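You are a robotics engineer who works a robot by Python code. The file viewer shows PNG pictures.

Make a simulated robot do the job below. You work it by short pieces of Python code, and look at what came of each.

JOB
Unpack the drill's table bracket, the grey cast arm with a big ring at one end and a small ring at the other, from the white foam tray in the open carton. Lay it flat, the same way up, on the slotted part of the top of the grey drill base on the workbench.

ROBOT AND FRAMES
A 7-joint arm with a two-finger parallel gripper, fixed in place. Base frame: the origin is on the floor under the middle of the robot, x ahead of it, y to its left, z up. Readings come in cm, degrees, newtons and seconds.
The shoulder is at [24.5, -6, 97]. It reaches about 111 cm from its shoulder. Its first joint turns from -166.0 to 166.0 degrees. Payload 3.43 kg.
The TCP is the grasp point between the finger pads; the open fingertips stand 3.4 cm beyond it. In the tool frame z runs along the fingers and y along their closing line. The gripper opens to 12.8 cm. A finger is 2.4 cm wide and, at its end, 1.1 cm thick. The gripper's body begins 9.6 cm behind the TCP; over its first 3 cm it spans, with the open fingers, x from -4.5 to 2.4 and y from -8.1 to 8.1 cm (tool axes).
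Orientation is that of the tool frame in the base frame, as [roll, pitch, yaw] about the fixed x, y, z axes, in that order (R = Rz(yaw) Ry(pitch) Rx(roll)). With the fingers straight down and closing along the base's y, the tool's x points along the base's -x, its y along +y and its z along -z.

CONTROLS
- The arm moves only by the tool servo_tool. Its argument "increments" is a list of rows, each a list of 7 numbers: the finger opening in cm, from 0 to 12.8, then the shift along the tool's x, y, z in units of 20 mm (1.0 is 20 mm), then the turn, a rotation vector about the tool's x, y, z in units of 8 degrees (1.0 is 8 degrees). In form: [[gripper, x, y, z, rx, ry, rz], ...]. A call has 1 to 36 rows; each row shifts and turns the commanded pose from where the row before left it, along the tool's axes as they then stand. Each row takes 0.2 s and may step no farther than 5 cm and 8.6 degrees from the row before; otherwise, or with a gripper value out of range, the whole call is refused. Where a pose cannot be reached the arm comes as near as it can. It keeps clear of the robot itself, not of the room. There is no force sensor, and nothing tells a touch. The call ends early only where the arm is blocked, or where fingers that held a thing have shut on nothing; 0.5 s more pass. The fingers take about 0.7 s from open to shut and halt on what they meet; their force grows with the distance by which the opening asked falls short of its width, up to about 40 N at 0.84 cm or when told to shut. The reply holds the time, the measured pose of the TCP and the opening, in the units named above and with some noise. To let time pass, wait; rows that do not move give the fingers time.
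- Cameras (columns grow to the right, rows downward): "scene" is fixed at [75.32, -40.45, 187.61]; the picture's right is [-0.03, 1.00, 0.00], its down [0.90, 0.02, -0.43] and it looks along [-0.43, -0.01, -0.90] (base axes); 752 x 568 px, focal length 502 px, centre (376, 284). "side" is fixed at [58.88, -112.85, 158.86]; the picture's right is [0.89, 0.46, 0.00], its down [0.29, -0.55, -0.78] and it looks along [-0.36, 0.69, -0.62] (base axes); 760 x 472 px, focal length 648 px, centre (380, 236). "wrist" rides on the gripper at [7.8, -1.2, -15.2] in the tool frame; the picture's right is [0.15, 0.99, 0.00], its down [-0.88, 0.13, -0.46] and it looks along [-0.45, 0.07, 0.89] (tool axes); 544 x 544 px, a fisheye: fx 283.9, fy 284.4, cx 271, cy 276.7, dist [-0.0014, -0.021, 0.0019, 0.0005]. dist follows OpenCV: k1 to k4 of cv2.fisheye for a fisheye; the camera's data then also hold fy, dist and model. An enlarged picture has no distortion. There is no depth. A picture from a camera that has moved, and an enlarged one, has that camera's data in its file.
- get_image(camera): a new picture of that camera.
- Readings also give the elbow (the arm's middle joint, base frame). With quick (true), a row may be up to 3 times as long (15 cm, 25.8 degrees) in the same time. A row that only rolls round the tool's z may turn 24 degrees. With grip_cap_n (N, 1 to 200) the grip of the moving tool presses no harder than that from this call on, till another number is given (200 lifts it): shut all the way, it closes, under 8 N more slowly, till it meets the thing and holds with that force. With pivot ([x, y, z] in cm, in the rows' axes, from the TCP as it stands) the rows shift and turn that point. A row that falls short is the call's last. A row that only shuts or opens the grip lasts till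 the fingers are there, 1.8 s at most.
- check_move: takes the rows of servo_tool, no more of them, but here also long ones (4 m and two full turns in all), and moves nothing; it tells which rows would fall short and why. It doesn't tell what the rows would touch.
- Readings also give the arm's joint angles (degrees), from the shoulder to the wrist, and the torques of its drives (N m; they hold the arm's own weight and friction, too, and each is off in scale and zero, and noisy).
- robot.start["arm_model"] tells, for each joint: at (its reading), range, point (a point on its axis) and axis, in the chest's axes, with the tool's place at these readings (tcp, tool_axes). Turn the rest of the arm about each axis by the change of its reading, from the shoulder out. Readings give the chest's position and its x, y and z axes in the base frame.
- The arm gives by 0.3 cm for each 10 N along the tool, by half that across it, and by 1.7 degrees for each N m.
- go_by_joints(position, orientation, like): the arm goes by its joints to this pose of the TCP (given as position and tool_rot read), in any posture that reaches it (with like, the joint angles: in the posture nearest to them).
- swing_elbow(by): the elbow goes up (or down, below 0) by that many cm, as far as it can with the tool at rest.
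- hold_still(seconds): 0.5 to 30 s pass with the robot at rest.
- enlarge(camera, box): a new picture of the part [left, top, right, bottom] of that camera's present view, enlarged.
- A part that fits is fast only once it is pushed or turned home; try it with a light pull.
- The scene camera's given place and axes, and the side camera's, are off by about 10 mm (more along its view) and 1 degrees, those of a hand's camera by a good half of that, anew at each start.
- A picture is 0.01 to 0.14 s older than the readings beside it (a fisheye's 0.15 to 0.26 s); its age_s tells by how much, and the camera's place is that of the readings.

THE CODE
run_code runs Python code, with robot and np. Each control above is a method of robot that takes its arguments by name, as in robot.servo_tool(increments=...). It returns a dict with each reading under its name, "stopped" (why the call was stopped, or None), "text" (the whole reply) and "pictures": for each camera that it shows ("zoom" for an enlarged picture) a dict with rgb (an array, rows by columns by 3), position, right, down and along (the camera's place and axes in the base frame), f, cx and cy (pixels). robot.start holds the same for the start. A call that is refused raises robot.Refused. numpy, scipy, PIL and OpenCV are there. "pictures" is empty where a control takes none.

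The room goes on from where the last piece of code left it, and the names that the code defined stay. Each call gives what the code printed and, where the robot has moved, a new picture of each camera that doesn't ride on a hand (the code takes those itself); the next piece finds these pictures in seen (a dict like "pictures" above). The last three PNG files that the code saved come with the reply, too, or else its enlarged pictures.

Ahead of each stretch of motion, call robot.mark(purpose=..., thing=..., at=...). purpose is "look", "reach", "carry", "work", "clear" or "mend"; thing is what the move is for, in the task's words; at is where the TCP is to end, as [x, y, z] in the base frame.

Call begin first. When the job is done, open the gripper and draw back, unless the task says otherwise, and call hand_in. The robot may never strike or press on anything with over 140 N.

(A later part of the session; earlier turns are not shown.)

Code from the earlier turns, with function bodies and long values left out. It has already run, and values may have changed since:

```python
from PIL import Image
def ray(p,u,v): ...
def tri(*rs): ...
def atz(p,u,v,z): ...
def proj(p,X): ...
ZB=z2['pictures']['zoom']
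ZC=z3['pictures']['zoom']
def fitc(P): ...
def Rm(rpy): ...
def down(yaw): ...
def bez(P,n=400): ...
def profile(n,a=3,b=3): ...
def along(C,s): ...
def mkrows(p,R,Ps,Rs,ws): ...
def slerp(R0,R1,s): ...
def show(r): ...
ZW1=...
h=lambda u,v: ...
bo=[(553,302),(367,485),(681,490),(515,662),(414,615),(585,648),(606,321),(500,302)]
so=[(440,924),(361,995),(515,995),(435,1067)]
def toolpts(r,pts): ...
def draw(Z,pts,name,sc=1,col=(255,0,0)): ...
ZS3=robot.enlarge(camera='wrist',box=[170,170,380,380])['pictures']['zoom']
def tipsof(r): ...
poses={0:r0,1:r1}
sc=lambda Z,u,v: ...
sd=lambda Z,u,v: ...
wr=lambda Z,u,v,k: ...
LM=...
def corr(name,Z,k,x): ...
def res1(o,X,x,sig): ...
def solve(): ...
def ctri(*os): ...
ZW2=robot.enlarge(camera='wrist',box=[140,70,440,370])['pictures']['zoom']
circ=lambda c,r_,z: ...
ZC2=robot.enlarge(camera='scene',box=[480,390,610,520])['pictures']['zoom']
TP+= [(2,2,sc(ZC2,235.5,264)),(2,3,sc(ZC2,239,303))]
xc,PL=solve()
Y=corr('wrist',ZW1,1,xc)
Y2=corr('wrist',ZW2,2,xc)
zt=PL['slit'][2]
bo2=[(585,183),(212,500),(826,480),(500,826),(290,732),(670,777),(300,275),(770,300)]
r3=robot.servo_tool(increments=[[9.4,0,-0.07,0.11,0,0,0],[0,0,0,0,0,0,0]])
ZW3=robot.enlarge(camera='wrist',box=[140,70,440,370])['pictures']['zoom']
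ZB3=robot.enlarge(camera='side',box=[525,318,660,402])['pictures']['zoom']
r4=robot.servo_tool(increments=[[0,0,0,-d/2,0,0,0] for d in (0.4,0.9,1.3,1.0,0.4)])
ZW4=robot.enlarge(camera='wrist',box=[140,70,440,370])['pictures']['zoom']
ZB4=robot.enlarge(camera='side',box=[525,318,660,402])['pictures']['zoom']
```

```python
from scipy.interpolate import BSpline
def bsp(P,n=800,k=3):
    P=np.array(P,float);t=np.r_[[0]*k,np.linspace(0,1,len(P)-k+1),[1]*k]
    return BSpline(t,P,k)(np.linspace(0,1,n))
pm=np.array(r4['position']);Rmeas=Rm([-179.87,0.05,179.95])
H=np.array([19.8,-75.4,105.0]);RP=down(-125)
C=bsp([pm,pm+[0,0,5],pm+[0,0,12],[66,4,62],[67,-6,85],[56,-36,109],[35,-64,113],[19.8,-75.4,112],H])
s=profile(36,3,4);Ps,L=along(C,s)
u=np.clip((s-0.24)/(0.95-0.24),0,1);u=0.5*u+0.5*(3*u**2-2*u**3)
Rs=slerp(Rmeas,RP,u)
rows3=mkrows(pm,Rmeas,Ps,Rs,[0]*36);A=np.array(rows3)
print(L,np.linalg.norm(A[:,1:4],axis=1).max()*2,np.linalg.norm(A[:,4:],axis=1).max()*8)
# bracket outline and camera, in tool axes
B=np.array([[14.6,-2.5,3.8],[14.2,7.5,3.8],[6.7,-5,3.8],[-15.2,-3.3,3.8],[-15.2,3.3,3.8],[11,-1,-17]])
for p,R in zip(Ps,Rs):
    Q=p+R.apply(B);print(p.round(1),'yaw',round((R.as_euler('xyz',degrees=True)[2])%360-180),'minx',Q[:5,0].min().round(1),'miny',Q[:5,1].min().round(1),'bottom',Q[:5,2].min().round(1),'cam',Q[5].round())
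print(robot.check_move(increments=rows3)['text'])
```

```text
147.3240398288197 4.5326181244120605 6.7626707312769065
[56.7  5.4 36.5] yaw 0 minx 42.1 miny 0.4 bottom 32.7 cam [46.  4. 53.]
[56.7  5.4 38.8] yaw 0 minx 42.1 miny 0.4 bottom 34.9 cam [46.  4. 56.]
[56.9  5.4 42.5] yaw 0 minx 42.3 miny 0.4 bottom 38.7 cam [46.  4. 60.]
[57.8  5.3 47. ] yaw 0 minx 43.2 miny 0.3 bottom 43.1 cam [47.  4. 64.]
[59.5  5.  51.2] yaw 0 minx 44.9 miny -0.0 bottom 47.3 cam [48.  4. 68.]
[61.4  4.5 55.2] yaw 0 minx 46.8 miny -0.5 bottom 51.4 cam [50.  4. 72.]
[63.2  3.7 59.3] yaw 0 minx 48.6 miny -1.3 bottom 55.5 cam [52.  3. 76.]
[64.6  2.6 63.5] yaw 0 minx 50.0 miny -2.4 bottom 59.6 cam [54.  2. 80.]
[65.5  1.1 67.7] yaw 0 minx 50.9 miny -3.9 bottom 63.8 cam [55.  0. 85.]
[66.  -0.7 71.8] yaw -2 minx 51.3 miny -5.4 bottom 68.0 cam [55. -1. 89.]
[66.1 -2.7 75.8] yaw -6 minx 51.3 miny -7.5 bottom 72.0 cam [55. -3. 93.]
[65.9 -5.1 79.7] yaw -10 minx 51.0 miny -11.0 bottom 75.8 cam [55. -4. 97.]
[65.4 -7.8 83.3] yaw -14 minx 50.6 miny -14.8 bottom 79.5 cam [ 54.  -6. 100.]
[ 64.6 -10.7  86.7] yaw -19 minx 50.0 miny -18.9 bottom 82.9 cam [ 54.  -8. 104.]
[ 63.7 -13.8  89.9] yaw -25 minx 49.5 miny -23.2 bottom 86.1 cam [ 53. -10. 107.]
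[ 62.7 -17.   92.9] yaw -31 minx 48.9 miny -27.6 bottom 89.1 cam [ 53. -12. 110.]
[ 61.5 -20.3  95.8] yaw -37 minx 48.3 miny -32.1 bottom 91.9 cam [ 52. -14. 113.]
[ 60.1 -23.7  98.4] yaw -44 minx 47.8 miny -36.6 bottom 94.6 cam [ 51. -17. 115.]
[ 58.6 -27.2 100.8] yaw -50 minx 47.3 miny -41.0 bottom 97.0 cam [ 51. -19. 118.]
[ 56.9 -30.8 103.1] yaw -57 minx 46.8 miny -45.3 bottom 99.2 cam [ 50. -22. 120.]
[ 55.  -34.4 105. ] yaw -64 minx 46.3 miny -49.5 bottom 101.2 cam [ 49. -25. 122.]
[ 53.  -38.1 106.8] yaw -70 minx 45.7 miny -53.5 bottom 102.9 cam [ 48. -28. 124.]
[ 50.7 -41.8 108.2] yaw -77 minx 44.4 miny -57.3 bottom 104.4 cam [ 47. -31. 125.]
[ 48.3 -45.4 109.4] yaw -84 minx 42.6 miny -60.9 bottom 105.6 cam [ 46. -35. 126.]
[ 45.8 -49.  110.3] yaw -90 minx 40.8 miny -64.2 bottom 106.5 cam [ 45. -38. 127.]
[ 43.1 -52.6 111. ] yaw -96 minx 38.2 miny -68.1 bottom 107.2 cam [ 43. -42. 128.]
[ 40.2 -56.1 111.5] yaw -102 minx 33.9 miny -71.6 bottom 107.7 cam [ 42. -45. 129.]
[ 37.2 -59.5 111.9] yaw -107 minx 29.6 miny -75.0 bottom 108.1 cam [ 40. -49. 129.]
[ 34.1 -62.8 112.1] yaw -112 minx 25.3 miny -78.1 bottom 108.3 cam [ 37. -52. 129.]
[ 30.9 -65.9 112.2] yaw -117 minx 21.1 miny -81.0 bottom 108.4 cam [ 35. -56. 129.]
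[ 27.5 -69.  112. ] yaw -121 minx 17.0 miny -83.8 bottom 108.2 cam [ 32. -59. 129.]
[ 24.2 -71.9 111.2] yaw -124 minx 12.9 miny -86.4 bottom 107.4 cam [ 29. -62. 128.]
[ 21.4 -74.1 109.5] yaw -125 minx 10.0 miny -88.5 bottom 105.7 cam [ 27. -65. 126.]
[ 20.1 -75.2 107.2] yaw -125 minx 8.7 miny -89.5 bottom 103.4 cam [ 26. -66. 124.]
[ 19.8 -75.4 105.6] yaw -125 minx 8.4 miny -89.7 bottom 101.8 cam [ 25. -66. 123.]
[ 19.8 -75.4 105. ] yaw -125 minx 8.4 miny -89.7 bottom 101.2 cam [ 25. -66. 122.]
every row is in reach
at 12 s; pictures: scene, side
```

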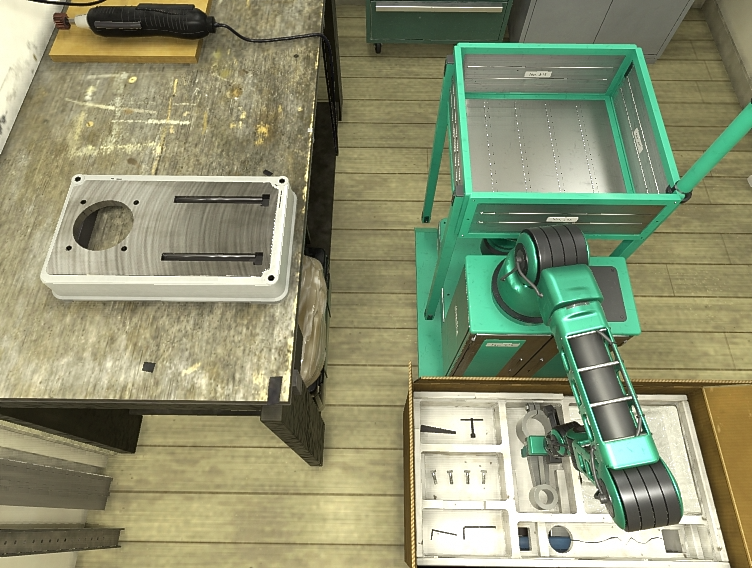

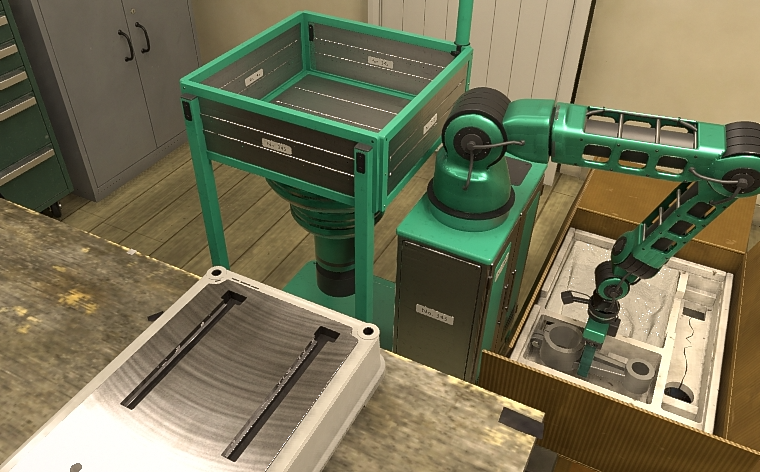

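```python
robot.mark(purpose='carry',thing="table bracket",at=[19.8,-75.4,101.3])
r5=robot.servo_tool(increments=rows3);show(r5);poses[5]=r5
ZW5=robot.enlarge(camera='wrist',box=[140,70,440,370])['pictures']['zoom']
Image.fromarray(ZW5['rgb']).resize((1088,1088),Image.LANCZOS).save('a.png')
ZB5=robot.enlarge(camera='side',box=[60,230,400,452])['pictures']['zoom'];Image.fromarray(ZB5['rgb']).resize((1520,944),Image.LANCZOS).save('b.png')
ZC5=robot.enlarge(camera='scene',box=[120,150,310,310])['pictures']['zoom'];Image.fromarray(ZC5['rgb']).save('c.png')
```

```text
stopped None
time_s 19.3
position [19.86, -75.29, 104.96]
tool_rot [-179.5, 0.3, 54.9]
width 6.2
joint angles [95.2, 34.7, -4.6, 63.6, -19.8, 81.4, 45.9]
joint torques [0.09, -47.97, -0.19, -20.92, 0.04, 0.12, 0.07]
elbow [21.29, -35.27, 131.87]
at 19 s; pictures: scene, side, a.png, b.png, c.png
```

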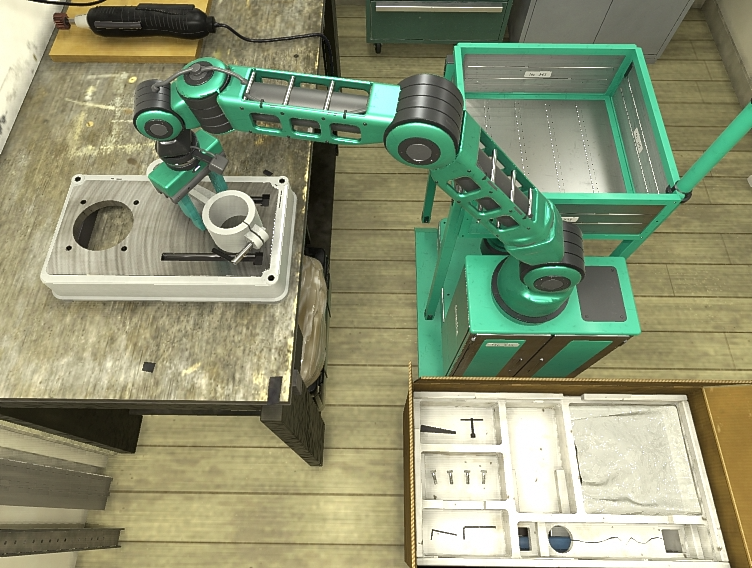

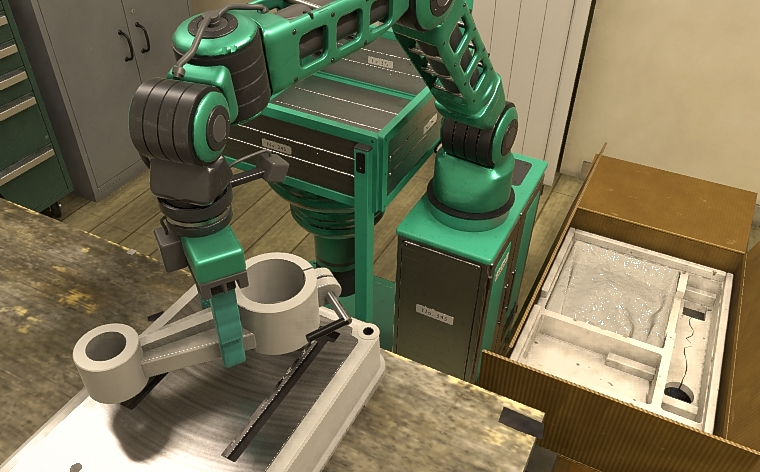

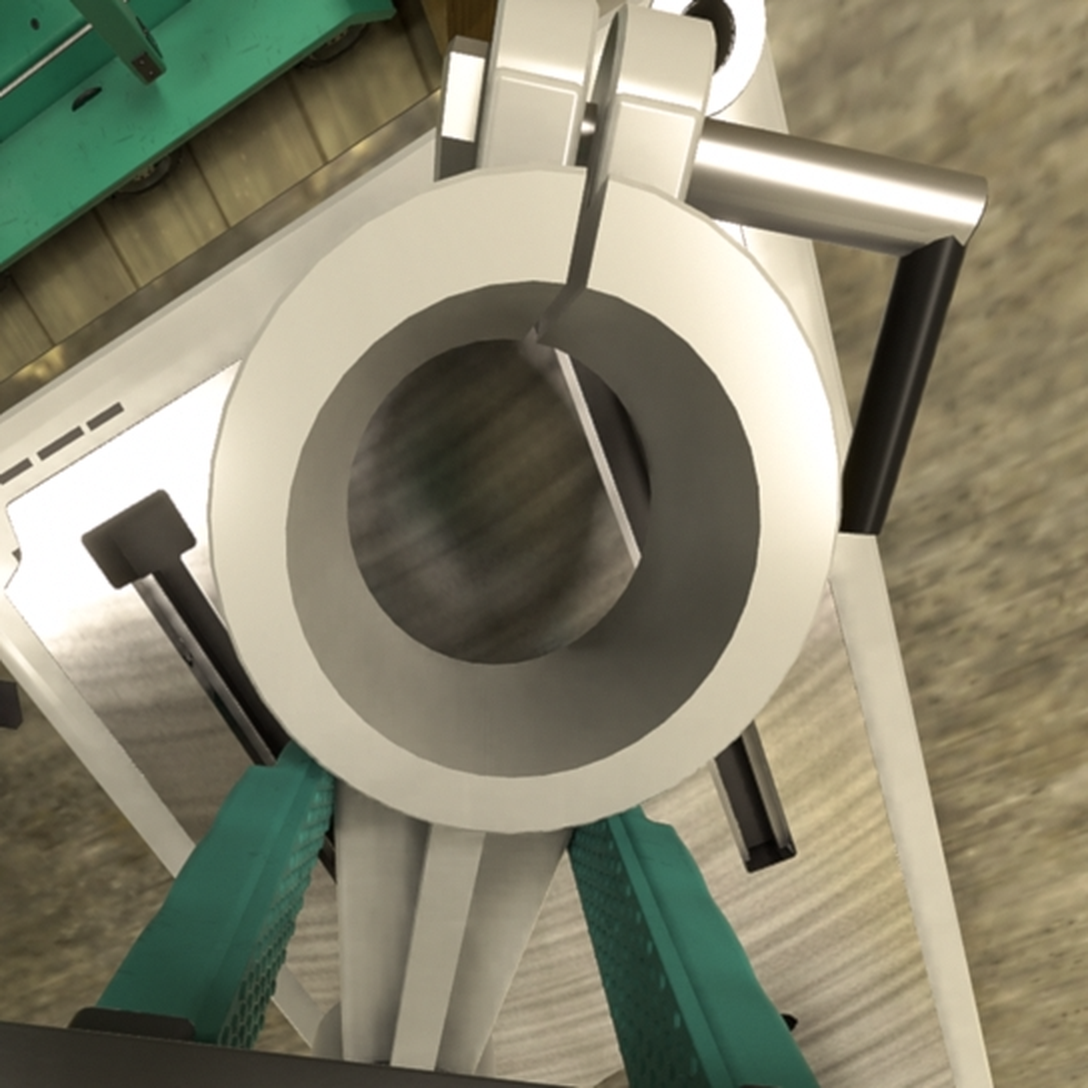

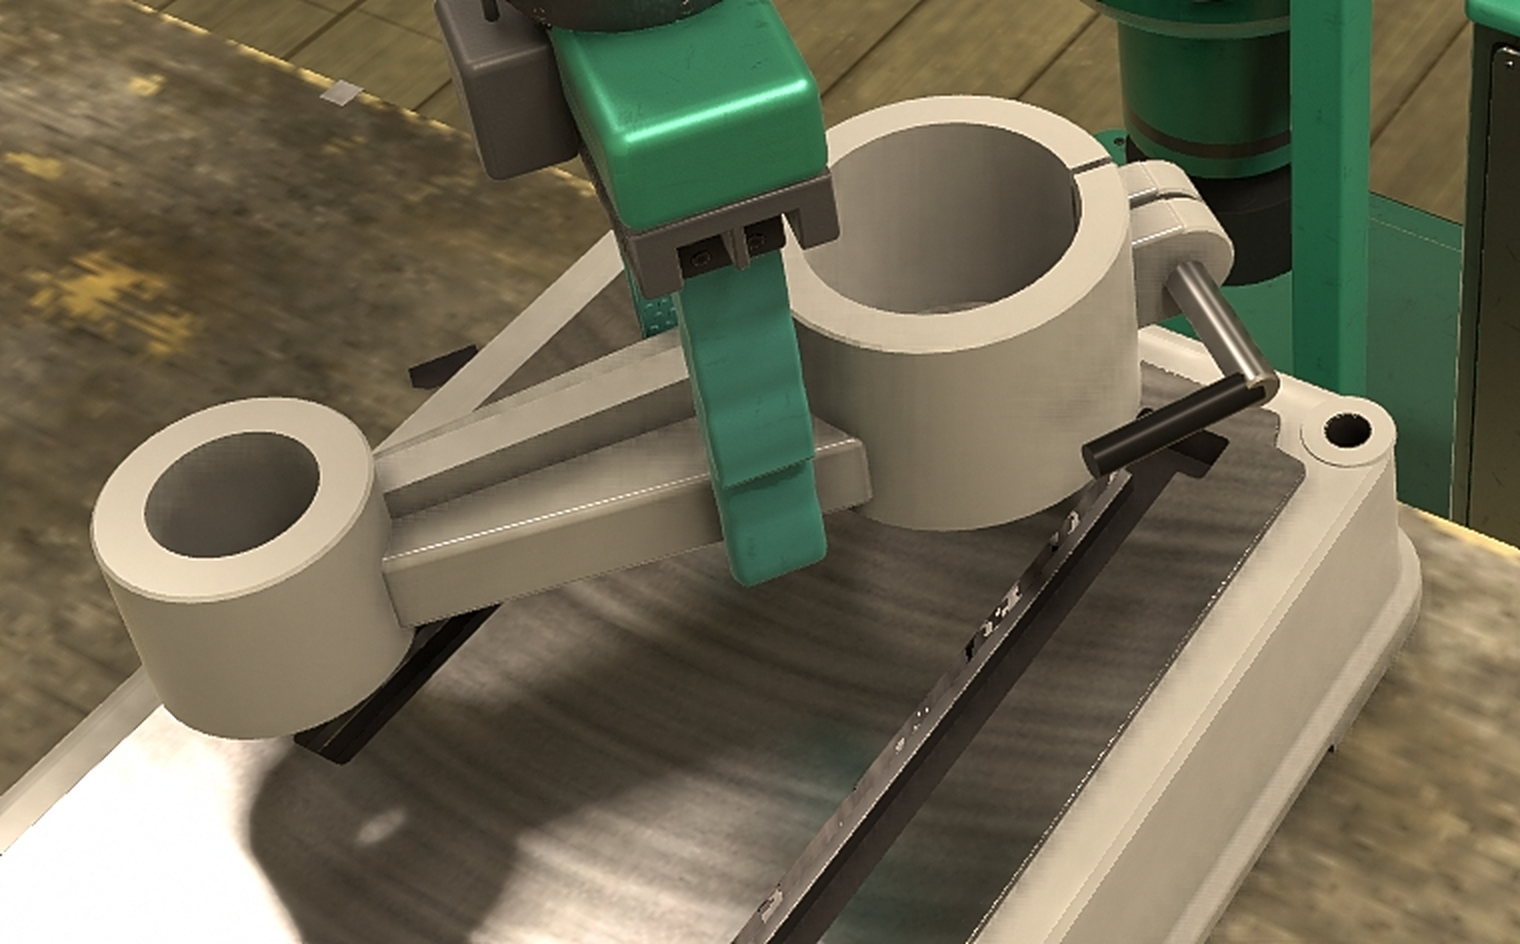

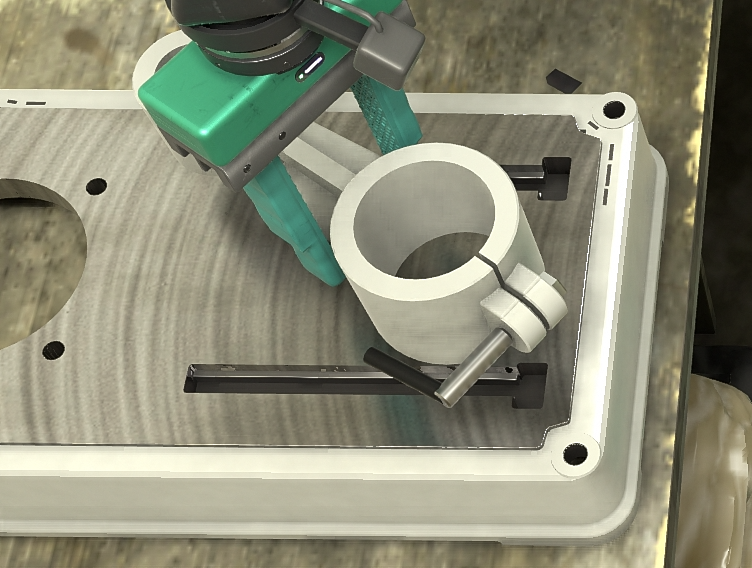

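```python
print('slit out',ctri(sc(ZC5,495,265),sd(ZB5,*h(1111,161)),wr(ZW5,*h(597,174),5)))
print('slit out fixed only',ctri(sc(ZC5,495,265),sd(ZB5,*h(1111,161))))
print('slit in',ctri(sc(ZC5,478,252),sd(ZB5,*h(1070,171))))
print('big centre',ctri(sc(ZC5,425,220),sd(ZB5,*h(940,216))))
print('hole+x',ctri(sc(ZC5,575,454),sd(ZB5,*h(1348,430))))
print('s2b',ctri(sc(ZC5,183,393),wr(ZW5,*h(797,856),5)),PL['s2b'])
Y5=corr('side',ZB5,None,xc)
for z in (108.0,108.3):print('big top',z,fitc([atz(Y5,*h(*q),z) for q in [(1111,161),(960,96),(1130,210),(930,352),(800,315),(1060,308)]]))
for z in (100.8,101.2,101.6):print('big bottom',z,fitc([atz(Y5,*h(*q),z) for q in [(855,512),(950,530),(1030,516),(1085,482)]]),'small bottom',fitc([atz(Y5,*h(*q),z) for q in [(165,705),(250,739),(330,722),(390,675)]]))
for z in (106.2,106.5):print('small top',z,fitc([atz(Y5,*h(*q),z) for q in [(91,522),(270,397),(373,470),(200,603)]]))
```

```text
slit out (array([ 26.51, -65.86, 108.03]), [0.07, 0.1, 0.15])
slit out fixed only (array([ 26.48, -65.95, 107.99]), [0.0, 0.0])
slit in (array([ 25.77, -66.91, 108.09]), [0.01, 0.01])
big centre (array([ 23.72, -70.01, 108.03]), [0.05, 0.05])
hole+x (array([ 32.28, -63.11,  97.49]), [0.01, 0.01])
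s2b (array([ 28.79, -85.92,  97.31]), [0.11, 0.11]) [ 28.86943853 -85.859803    97.66098511]
big top 108.0 (array([ 23.71, -69.96]), np.float64(4.93), np.float64(0.08))
big top 108.3 (array([ 23.92, -70.21]), np.float64(4.9), np.float64(0.09))
big bottom 100.8 (array([ 23.59, -69.93]), np.float64(4.78), np.float64(0.04)) small bottom (array([ 12.86, -85.03]), np.float64(3.27), np.float64(0.04))
big bottom 101.2 (array([ 23.83, -70.21]), np.float64(4.76), np.float64(0.04)) small bottom (array([ 13.2 , -85.24]), np.float64(3.22), np.float64(0.04))
big bottom 101.6 (array([ 24.07, -70.51]), np.float64(4.74), np.float64(0.04)) small bottom (array([ 13.52, -85.42]), np.float64(3.2), np.float64(0.04))
small top 106.2 (array([ 12.84, -85.04]), np.float64(3.33), np.float64(0.02))
small top 106.5 (array([ 13.11, -85.19]), np.float64(3.31), np.float64(0.02))
at 19 s; pictures: none, as the robot has not moved
```

```python
pm=np.array(r5['position']);Rmeas=Rm(r5['tool_rot'])
tgt=np.array([19.86,-75.3,101.25]);RT=Rm([-179.75,0.15,54.9])
s=np.cumsum([0.5,1.0,1.0,0.65,0.35,0.2]);s/=s[-1]
robot.mark(purpose='carry',thing="table bracket",at=list(map(float,tgt)))
r6=robot.servo_tool(increments=mkrows(pm,Rmeas,[pm+(tgt-pm)*x for x in s],slerp(Rmeas,RT,s),[0]*len(s)));show(r6)
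ZW6=robot.enlarge(camera='wrist',box=[140,70,440,370])['pictures']['zoom']
Image.fromarray(ZW6['rgb']).resize((1088,1088),Image.LANCZOS).save('a.png')
ZB6=robot.enlarge(camera='side',box=[60,230,400,452])['pictures']['zoom'];Image.fromarray(ZB6['rgb']).resize((1520,944),Image.LANCZOS).save('b.png')
```

```text
stopped None
time_s 20.7
position [19.82, -75.32, 101.49]
tool_rot [-180.0, 0.3, 54.8]
width 6.2
joint angles [93.8, 35.1, -6.7, 67.8, -19.7, 76.4, 45.1]
joint torques [0.51, -44.1, -0.07, -18.41, -0.06, -0.52, 0.04]
elbow [21.71, -35.56, 132.06]
at 21 s; pictures: scene, side, a.png, b.png
```

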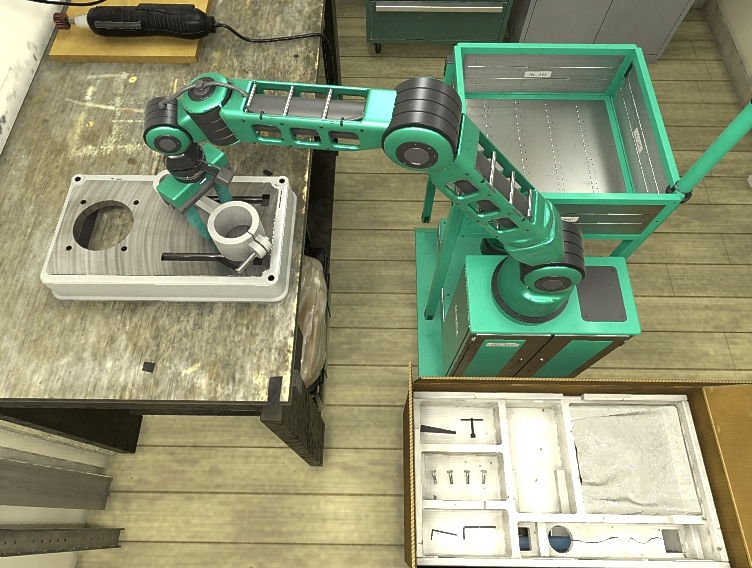

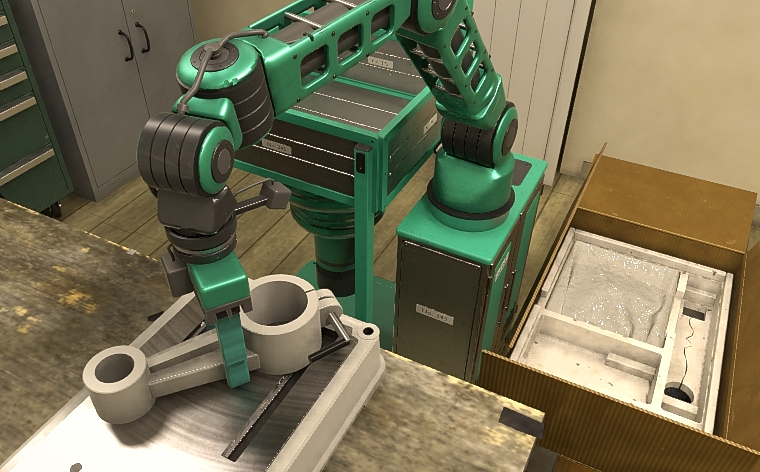

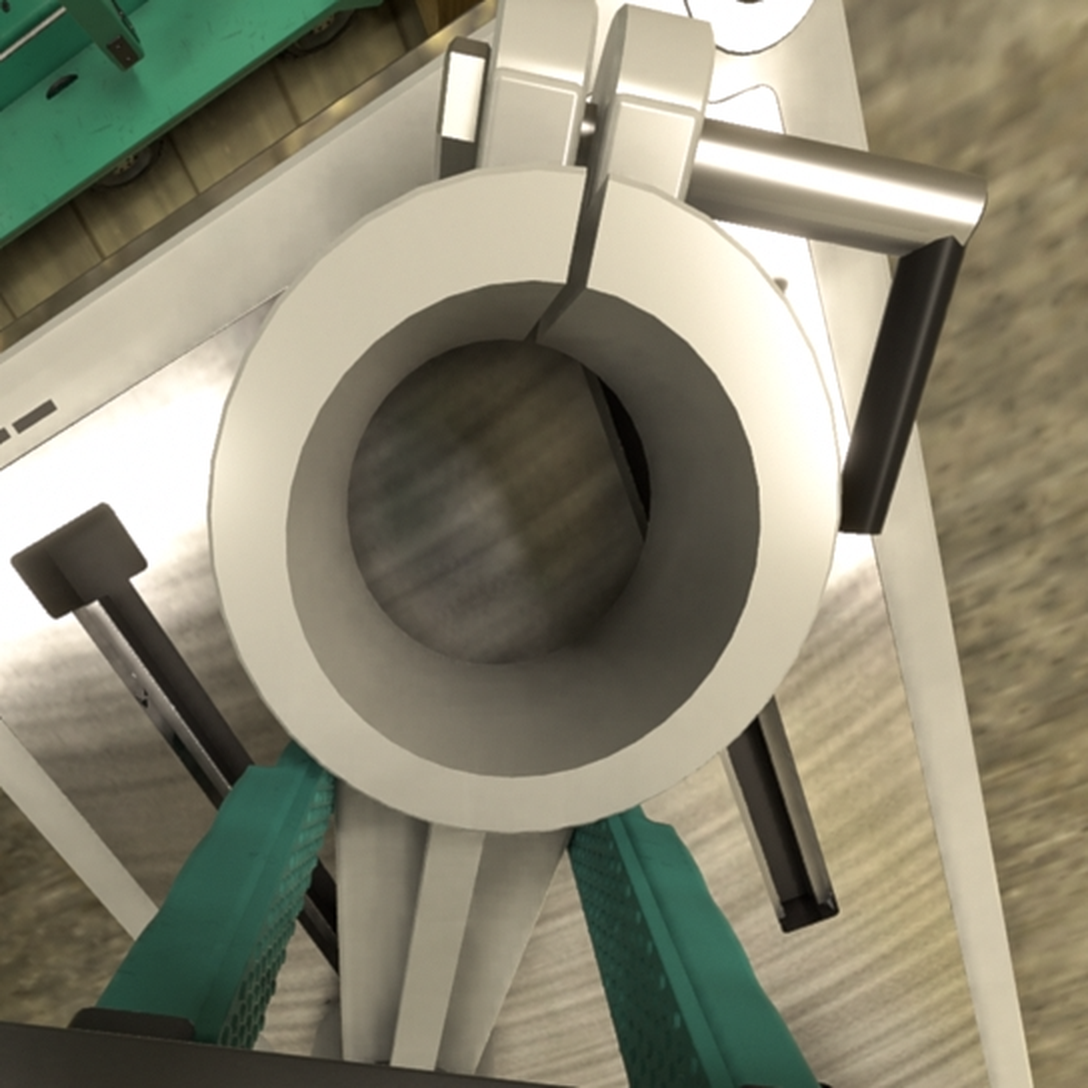

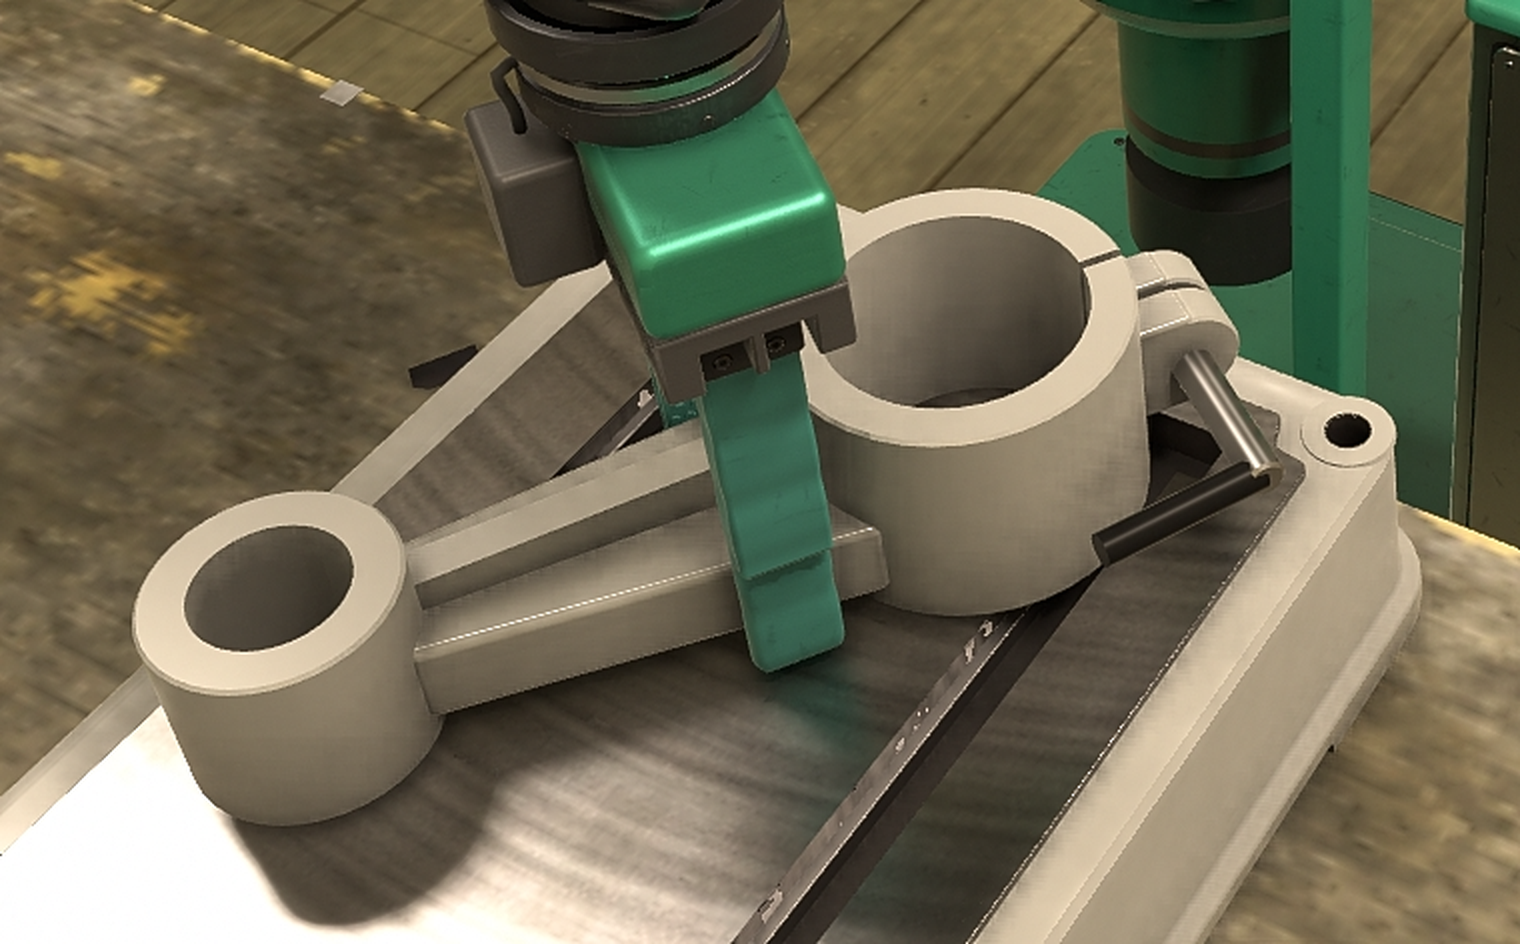

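```python
robot.mark(purpose='clear',thing="table bracket",at=[19.8,-75.3,120.0])
r7=robot.servo_tool(increments=[[9.6,0,0,0,0,0,0]]+[[w_,0,0,-d/2,0,0,0] for w_,d in zip((9.6,9.6,10.5,11.7,12.8,12.8,12.8),(0.9,2.4,3.9,4.4,3.8,2.4,0.8))]);show(r7)
ZB7=robot.enlarge(camera='side',box=[60,230,400,452])['pictures']['zoom'];Image.fromarray(ZB7['rgb']).resize((1520,944),Image.LANCZOS).save('a.png')
ZC7=robot.enlarge(camera='scene',box=[30,140,310,330])['pictures']['zoom'];Image.fromarray(ZC7['rgb']).save('b.png')
ZD7=robot.enlarge(camera='scene',box=[390,330,752,568])['pictures']['zoom'];Image.fromarray(ZD7['rgb']).save('c.png')
```

```text
stopped None
time_s 23.9
position [19.84, -75.26, 119.84]
tool_rot [179.8, 0.1, 54.9]
width 12.81
joint angles [100.1, 40.3, 8.5, 32.4, -14.9, 107.9, 45.8]
joint torques [0.28, -33.91, 1.01, -11.21, 0.04, 0.09, 0.01]
elbow [19.34, -38.3, 129.09]
at 24 s; pictures: scene, side, a.png, b.png, c.png
```

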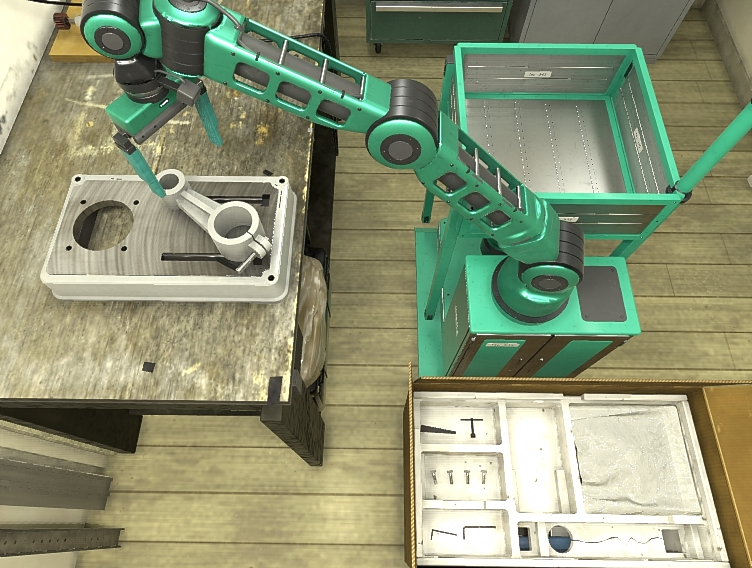

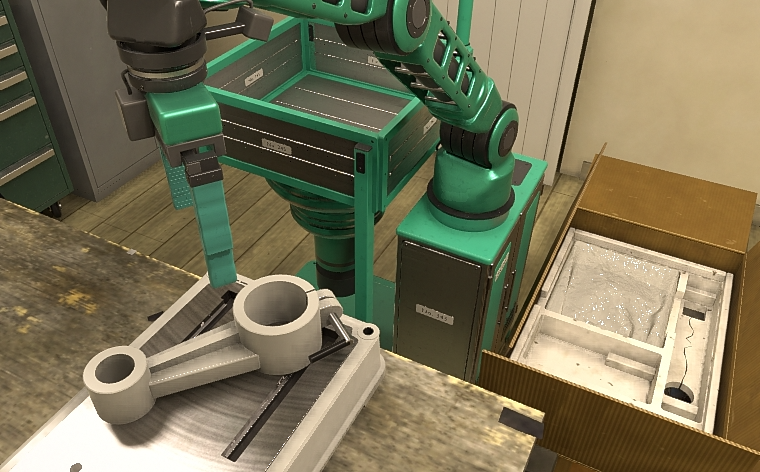

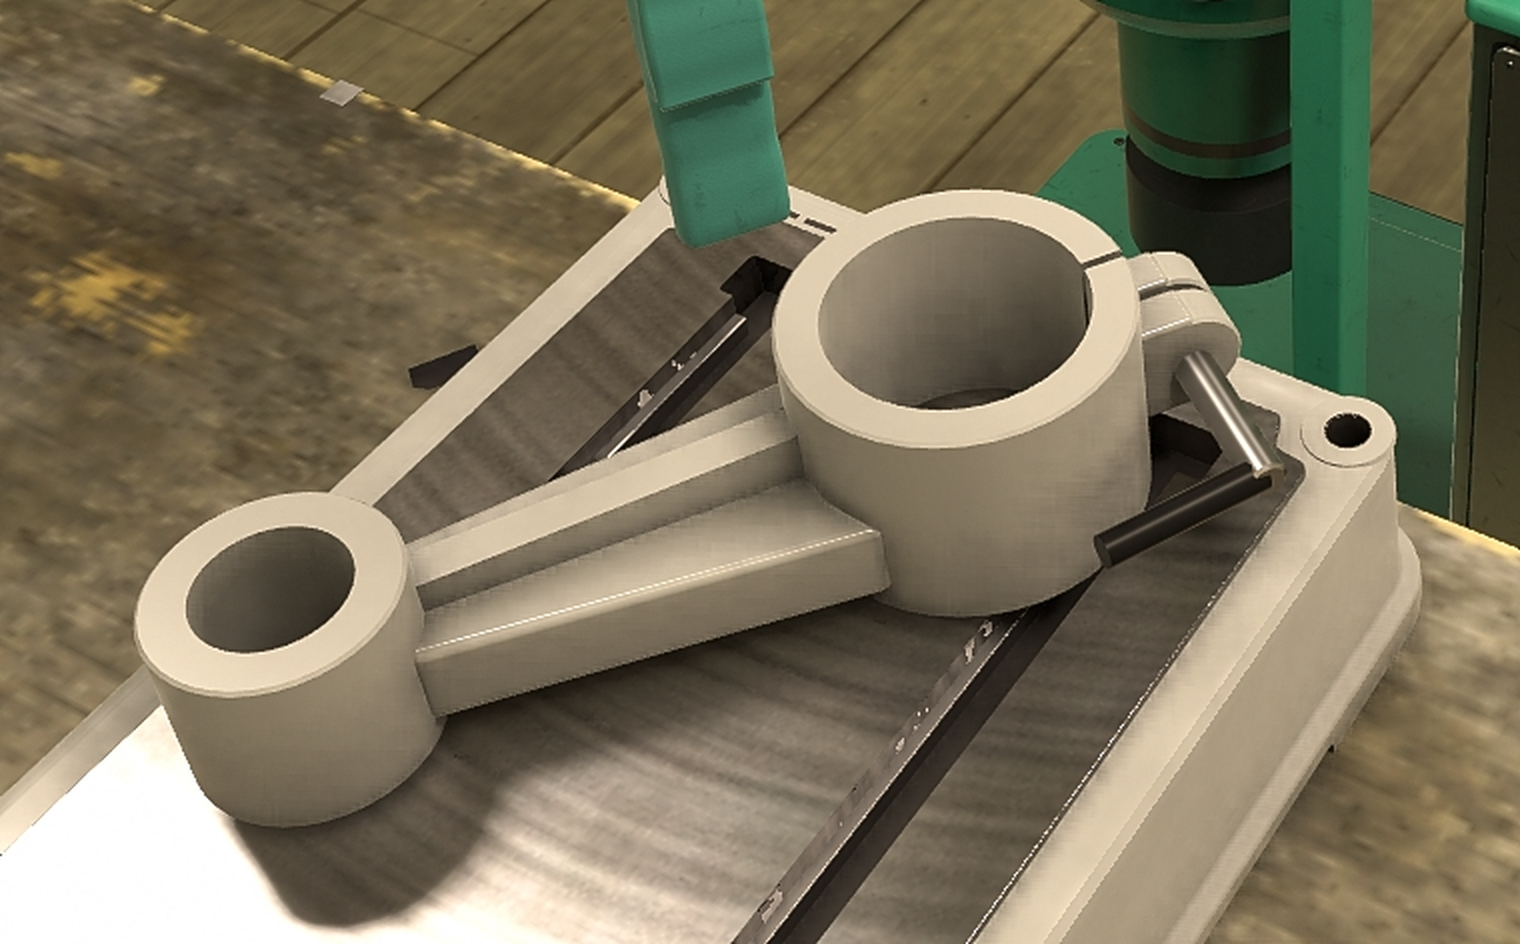

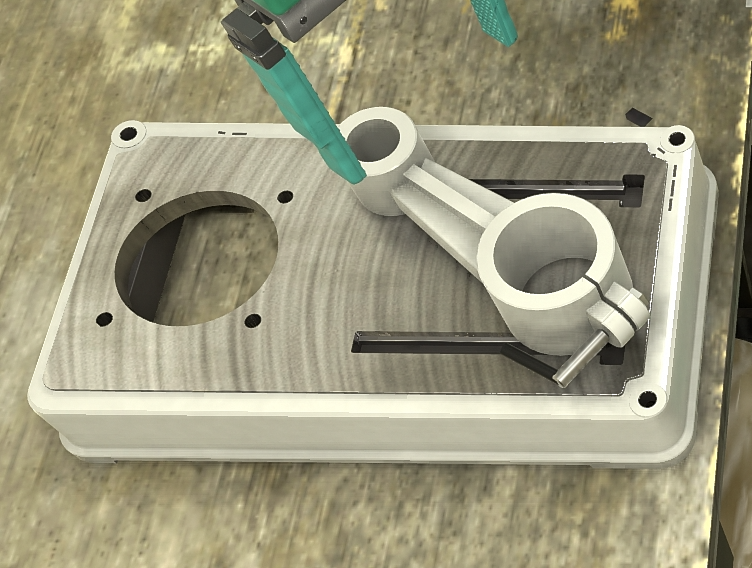

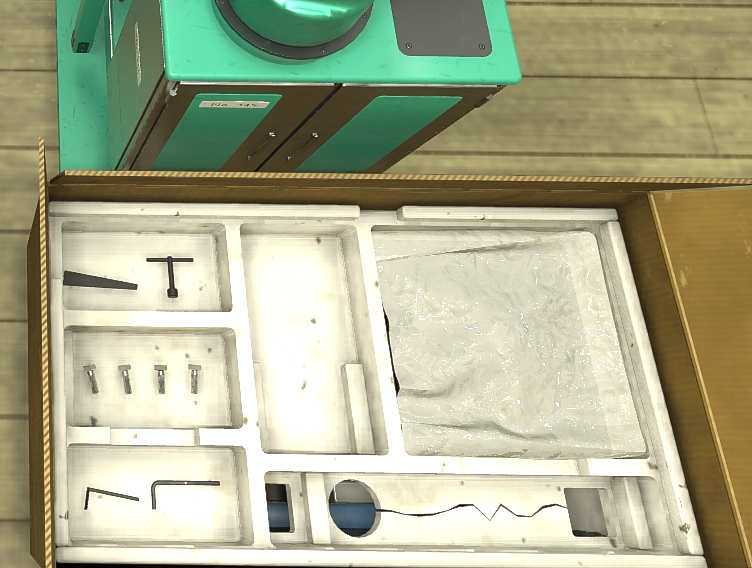

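Request:
hand_in()

```text
Handed in.
```

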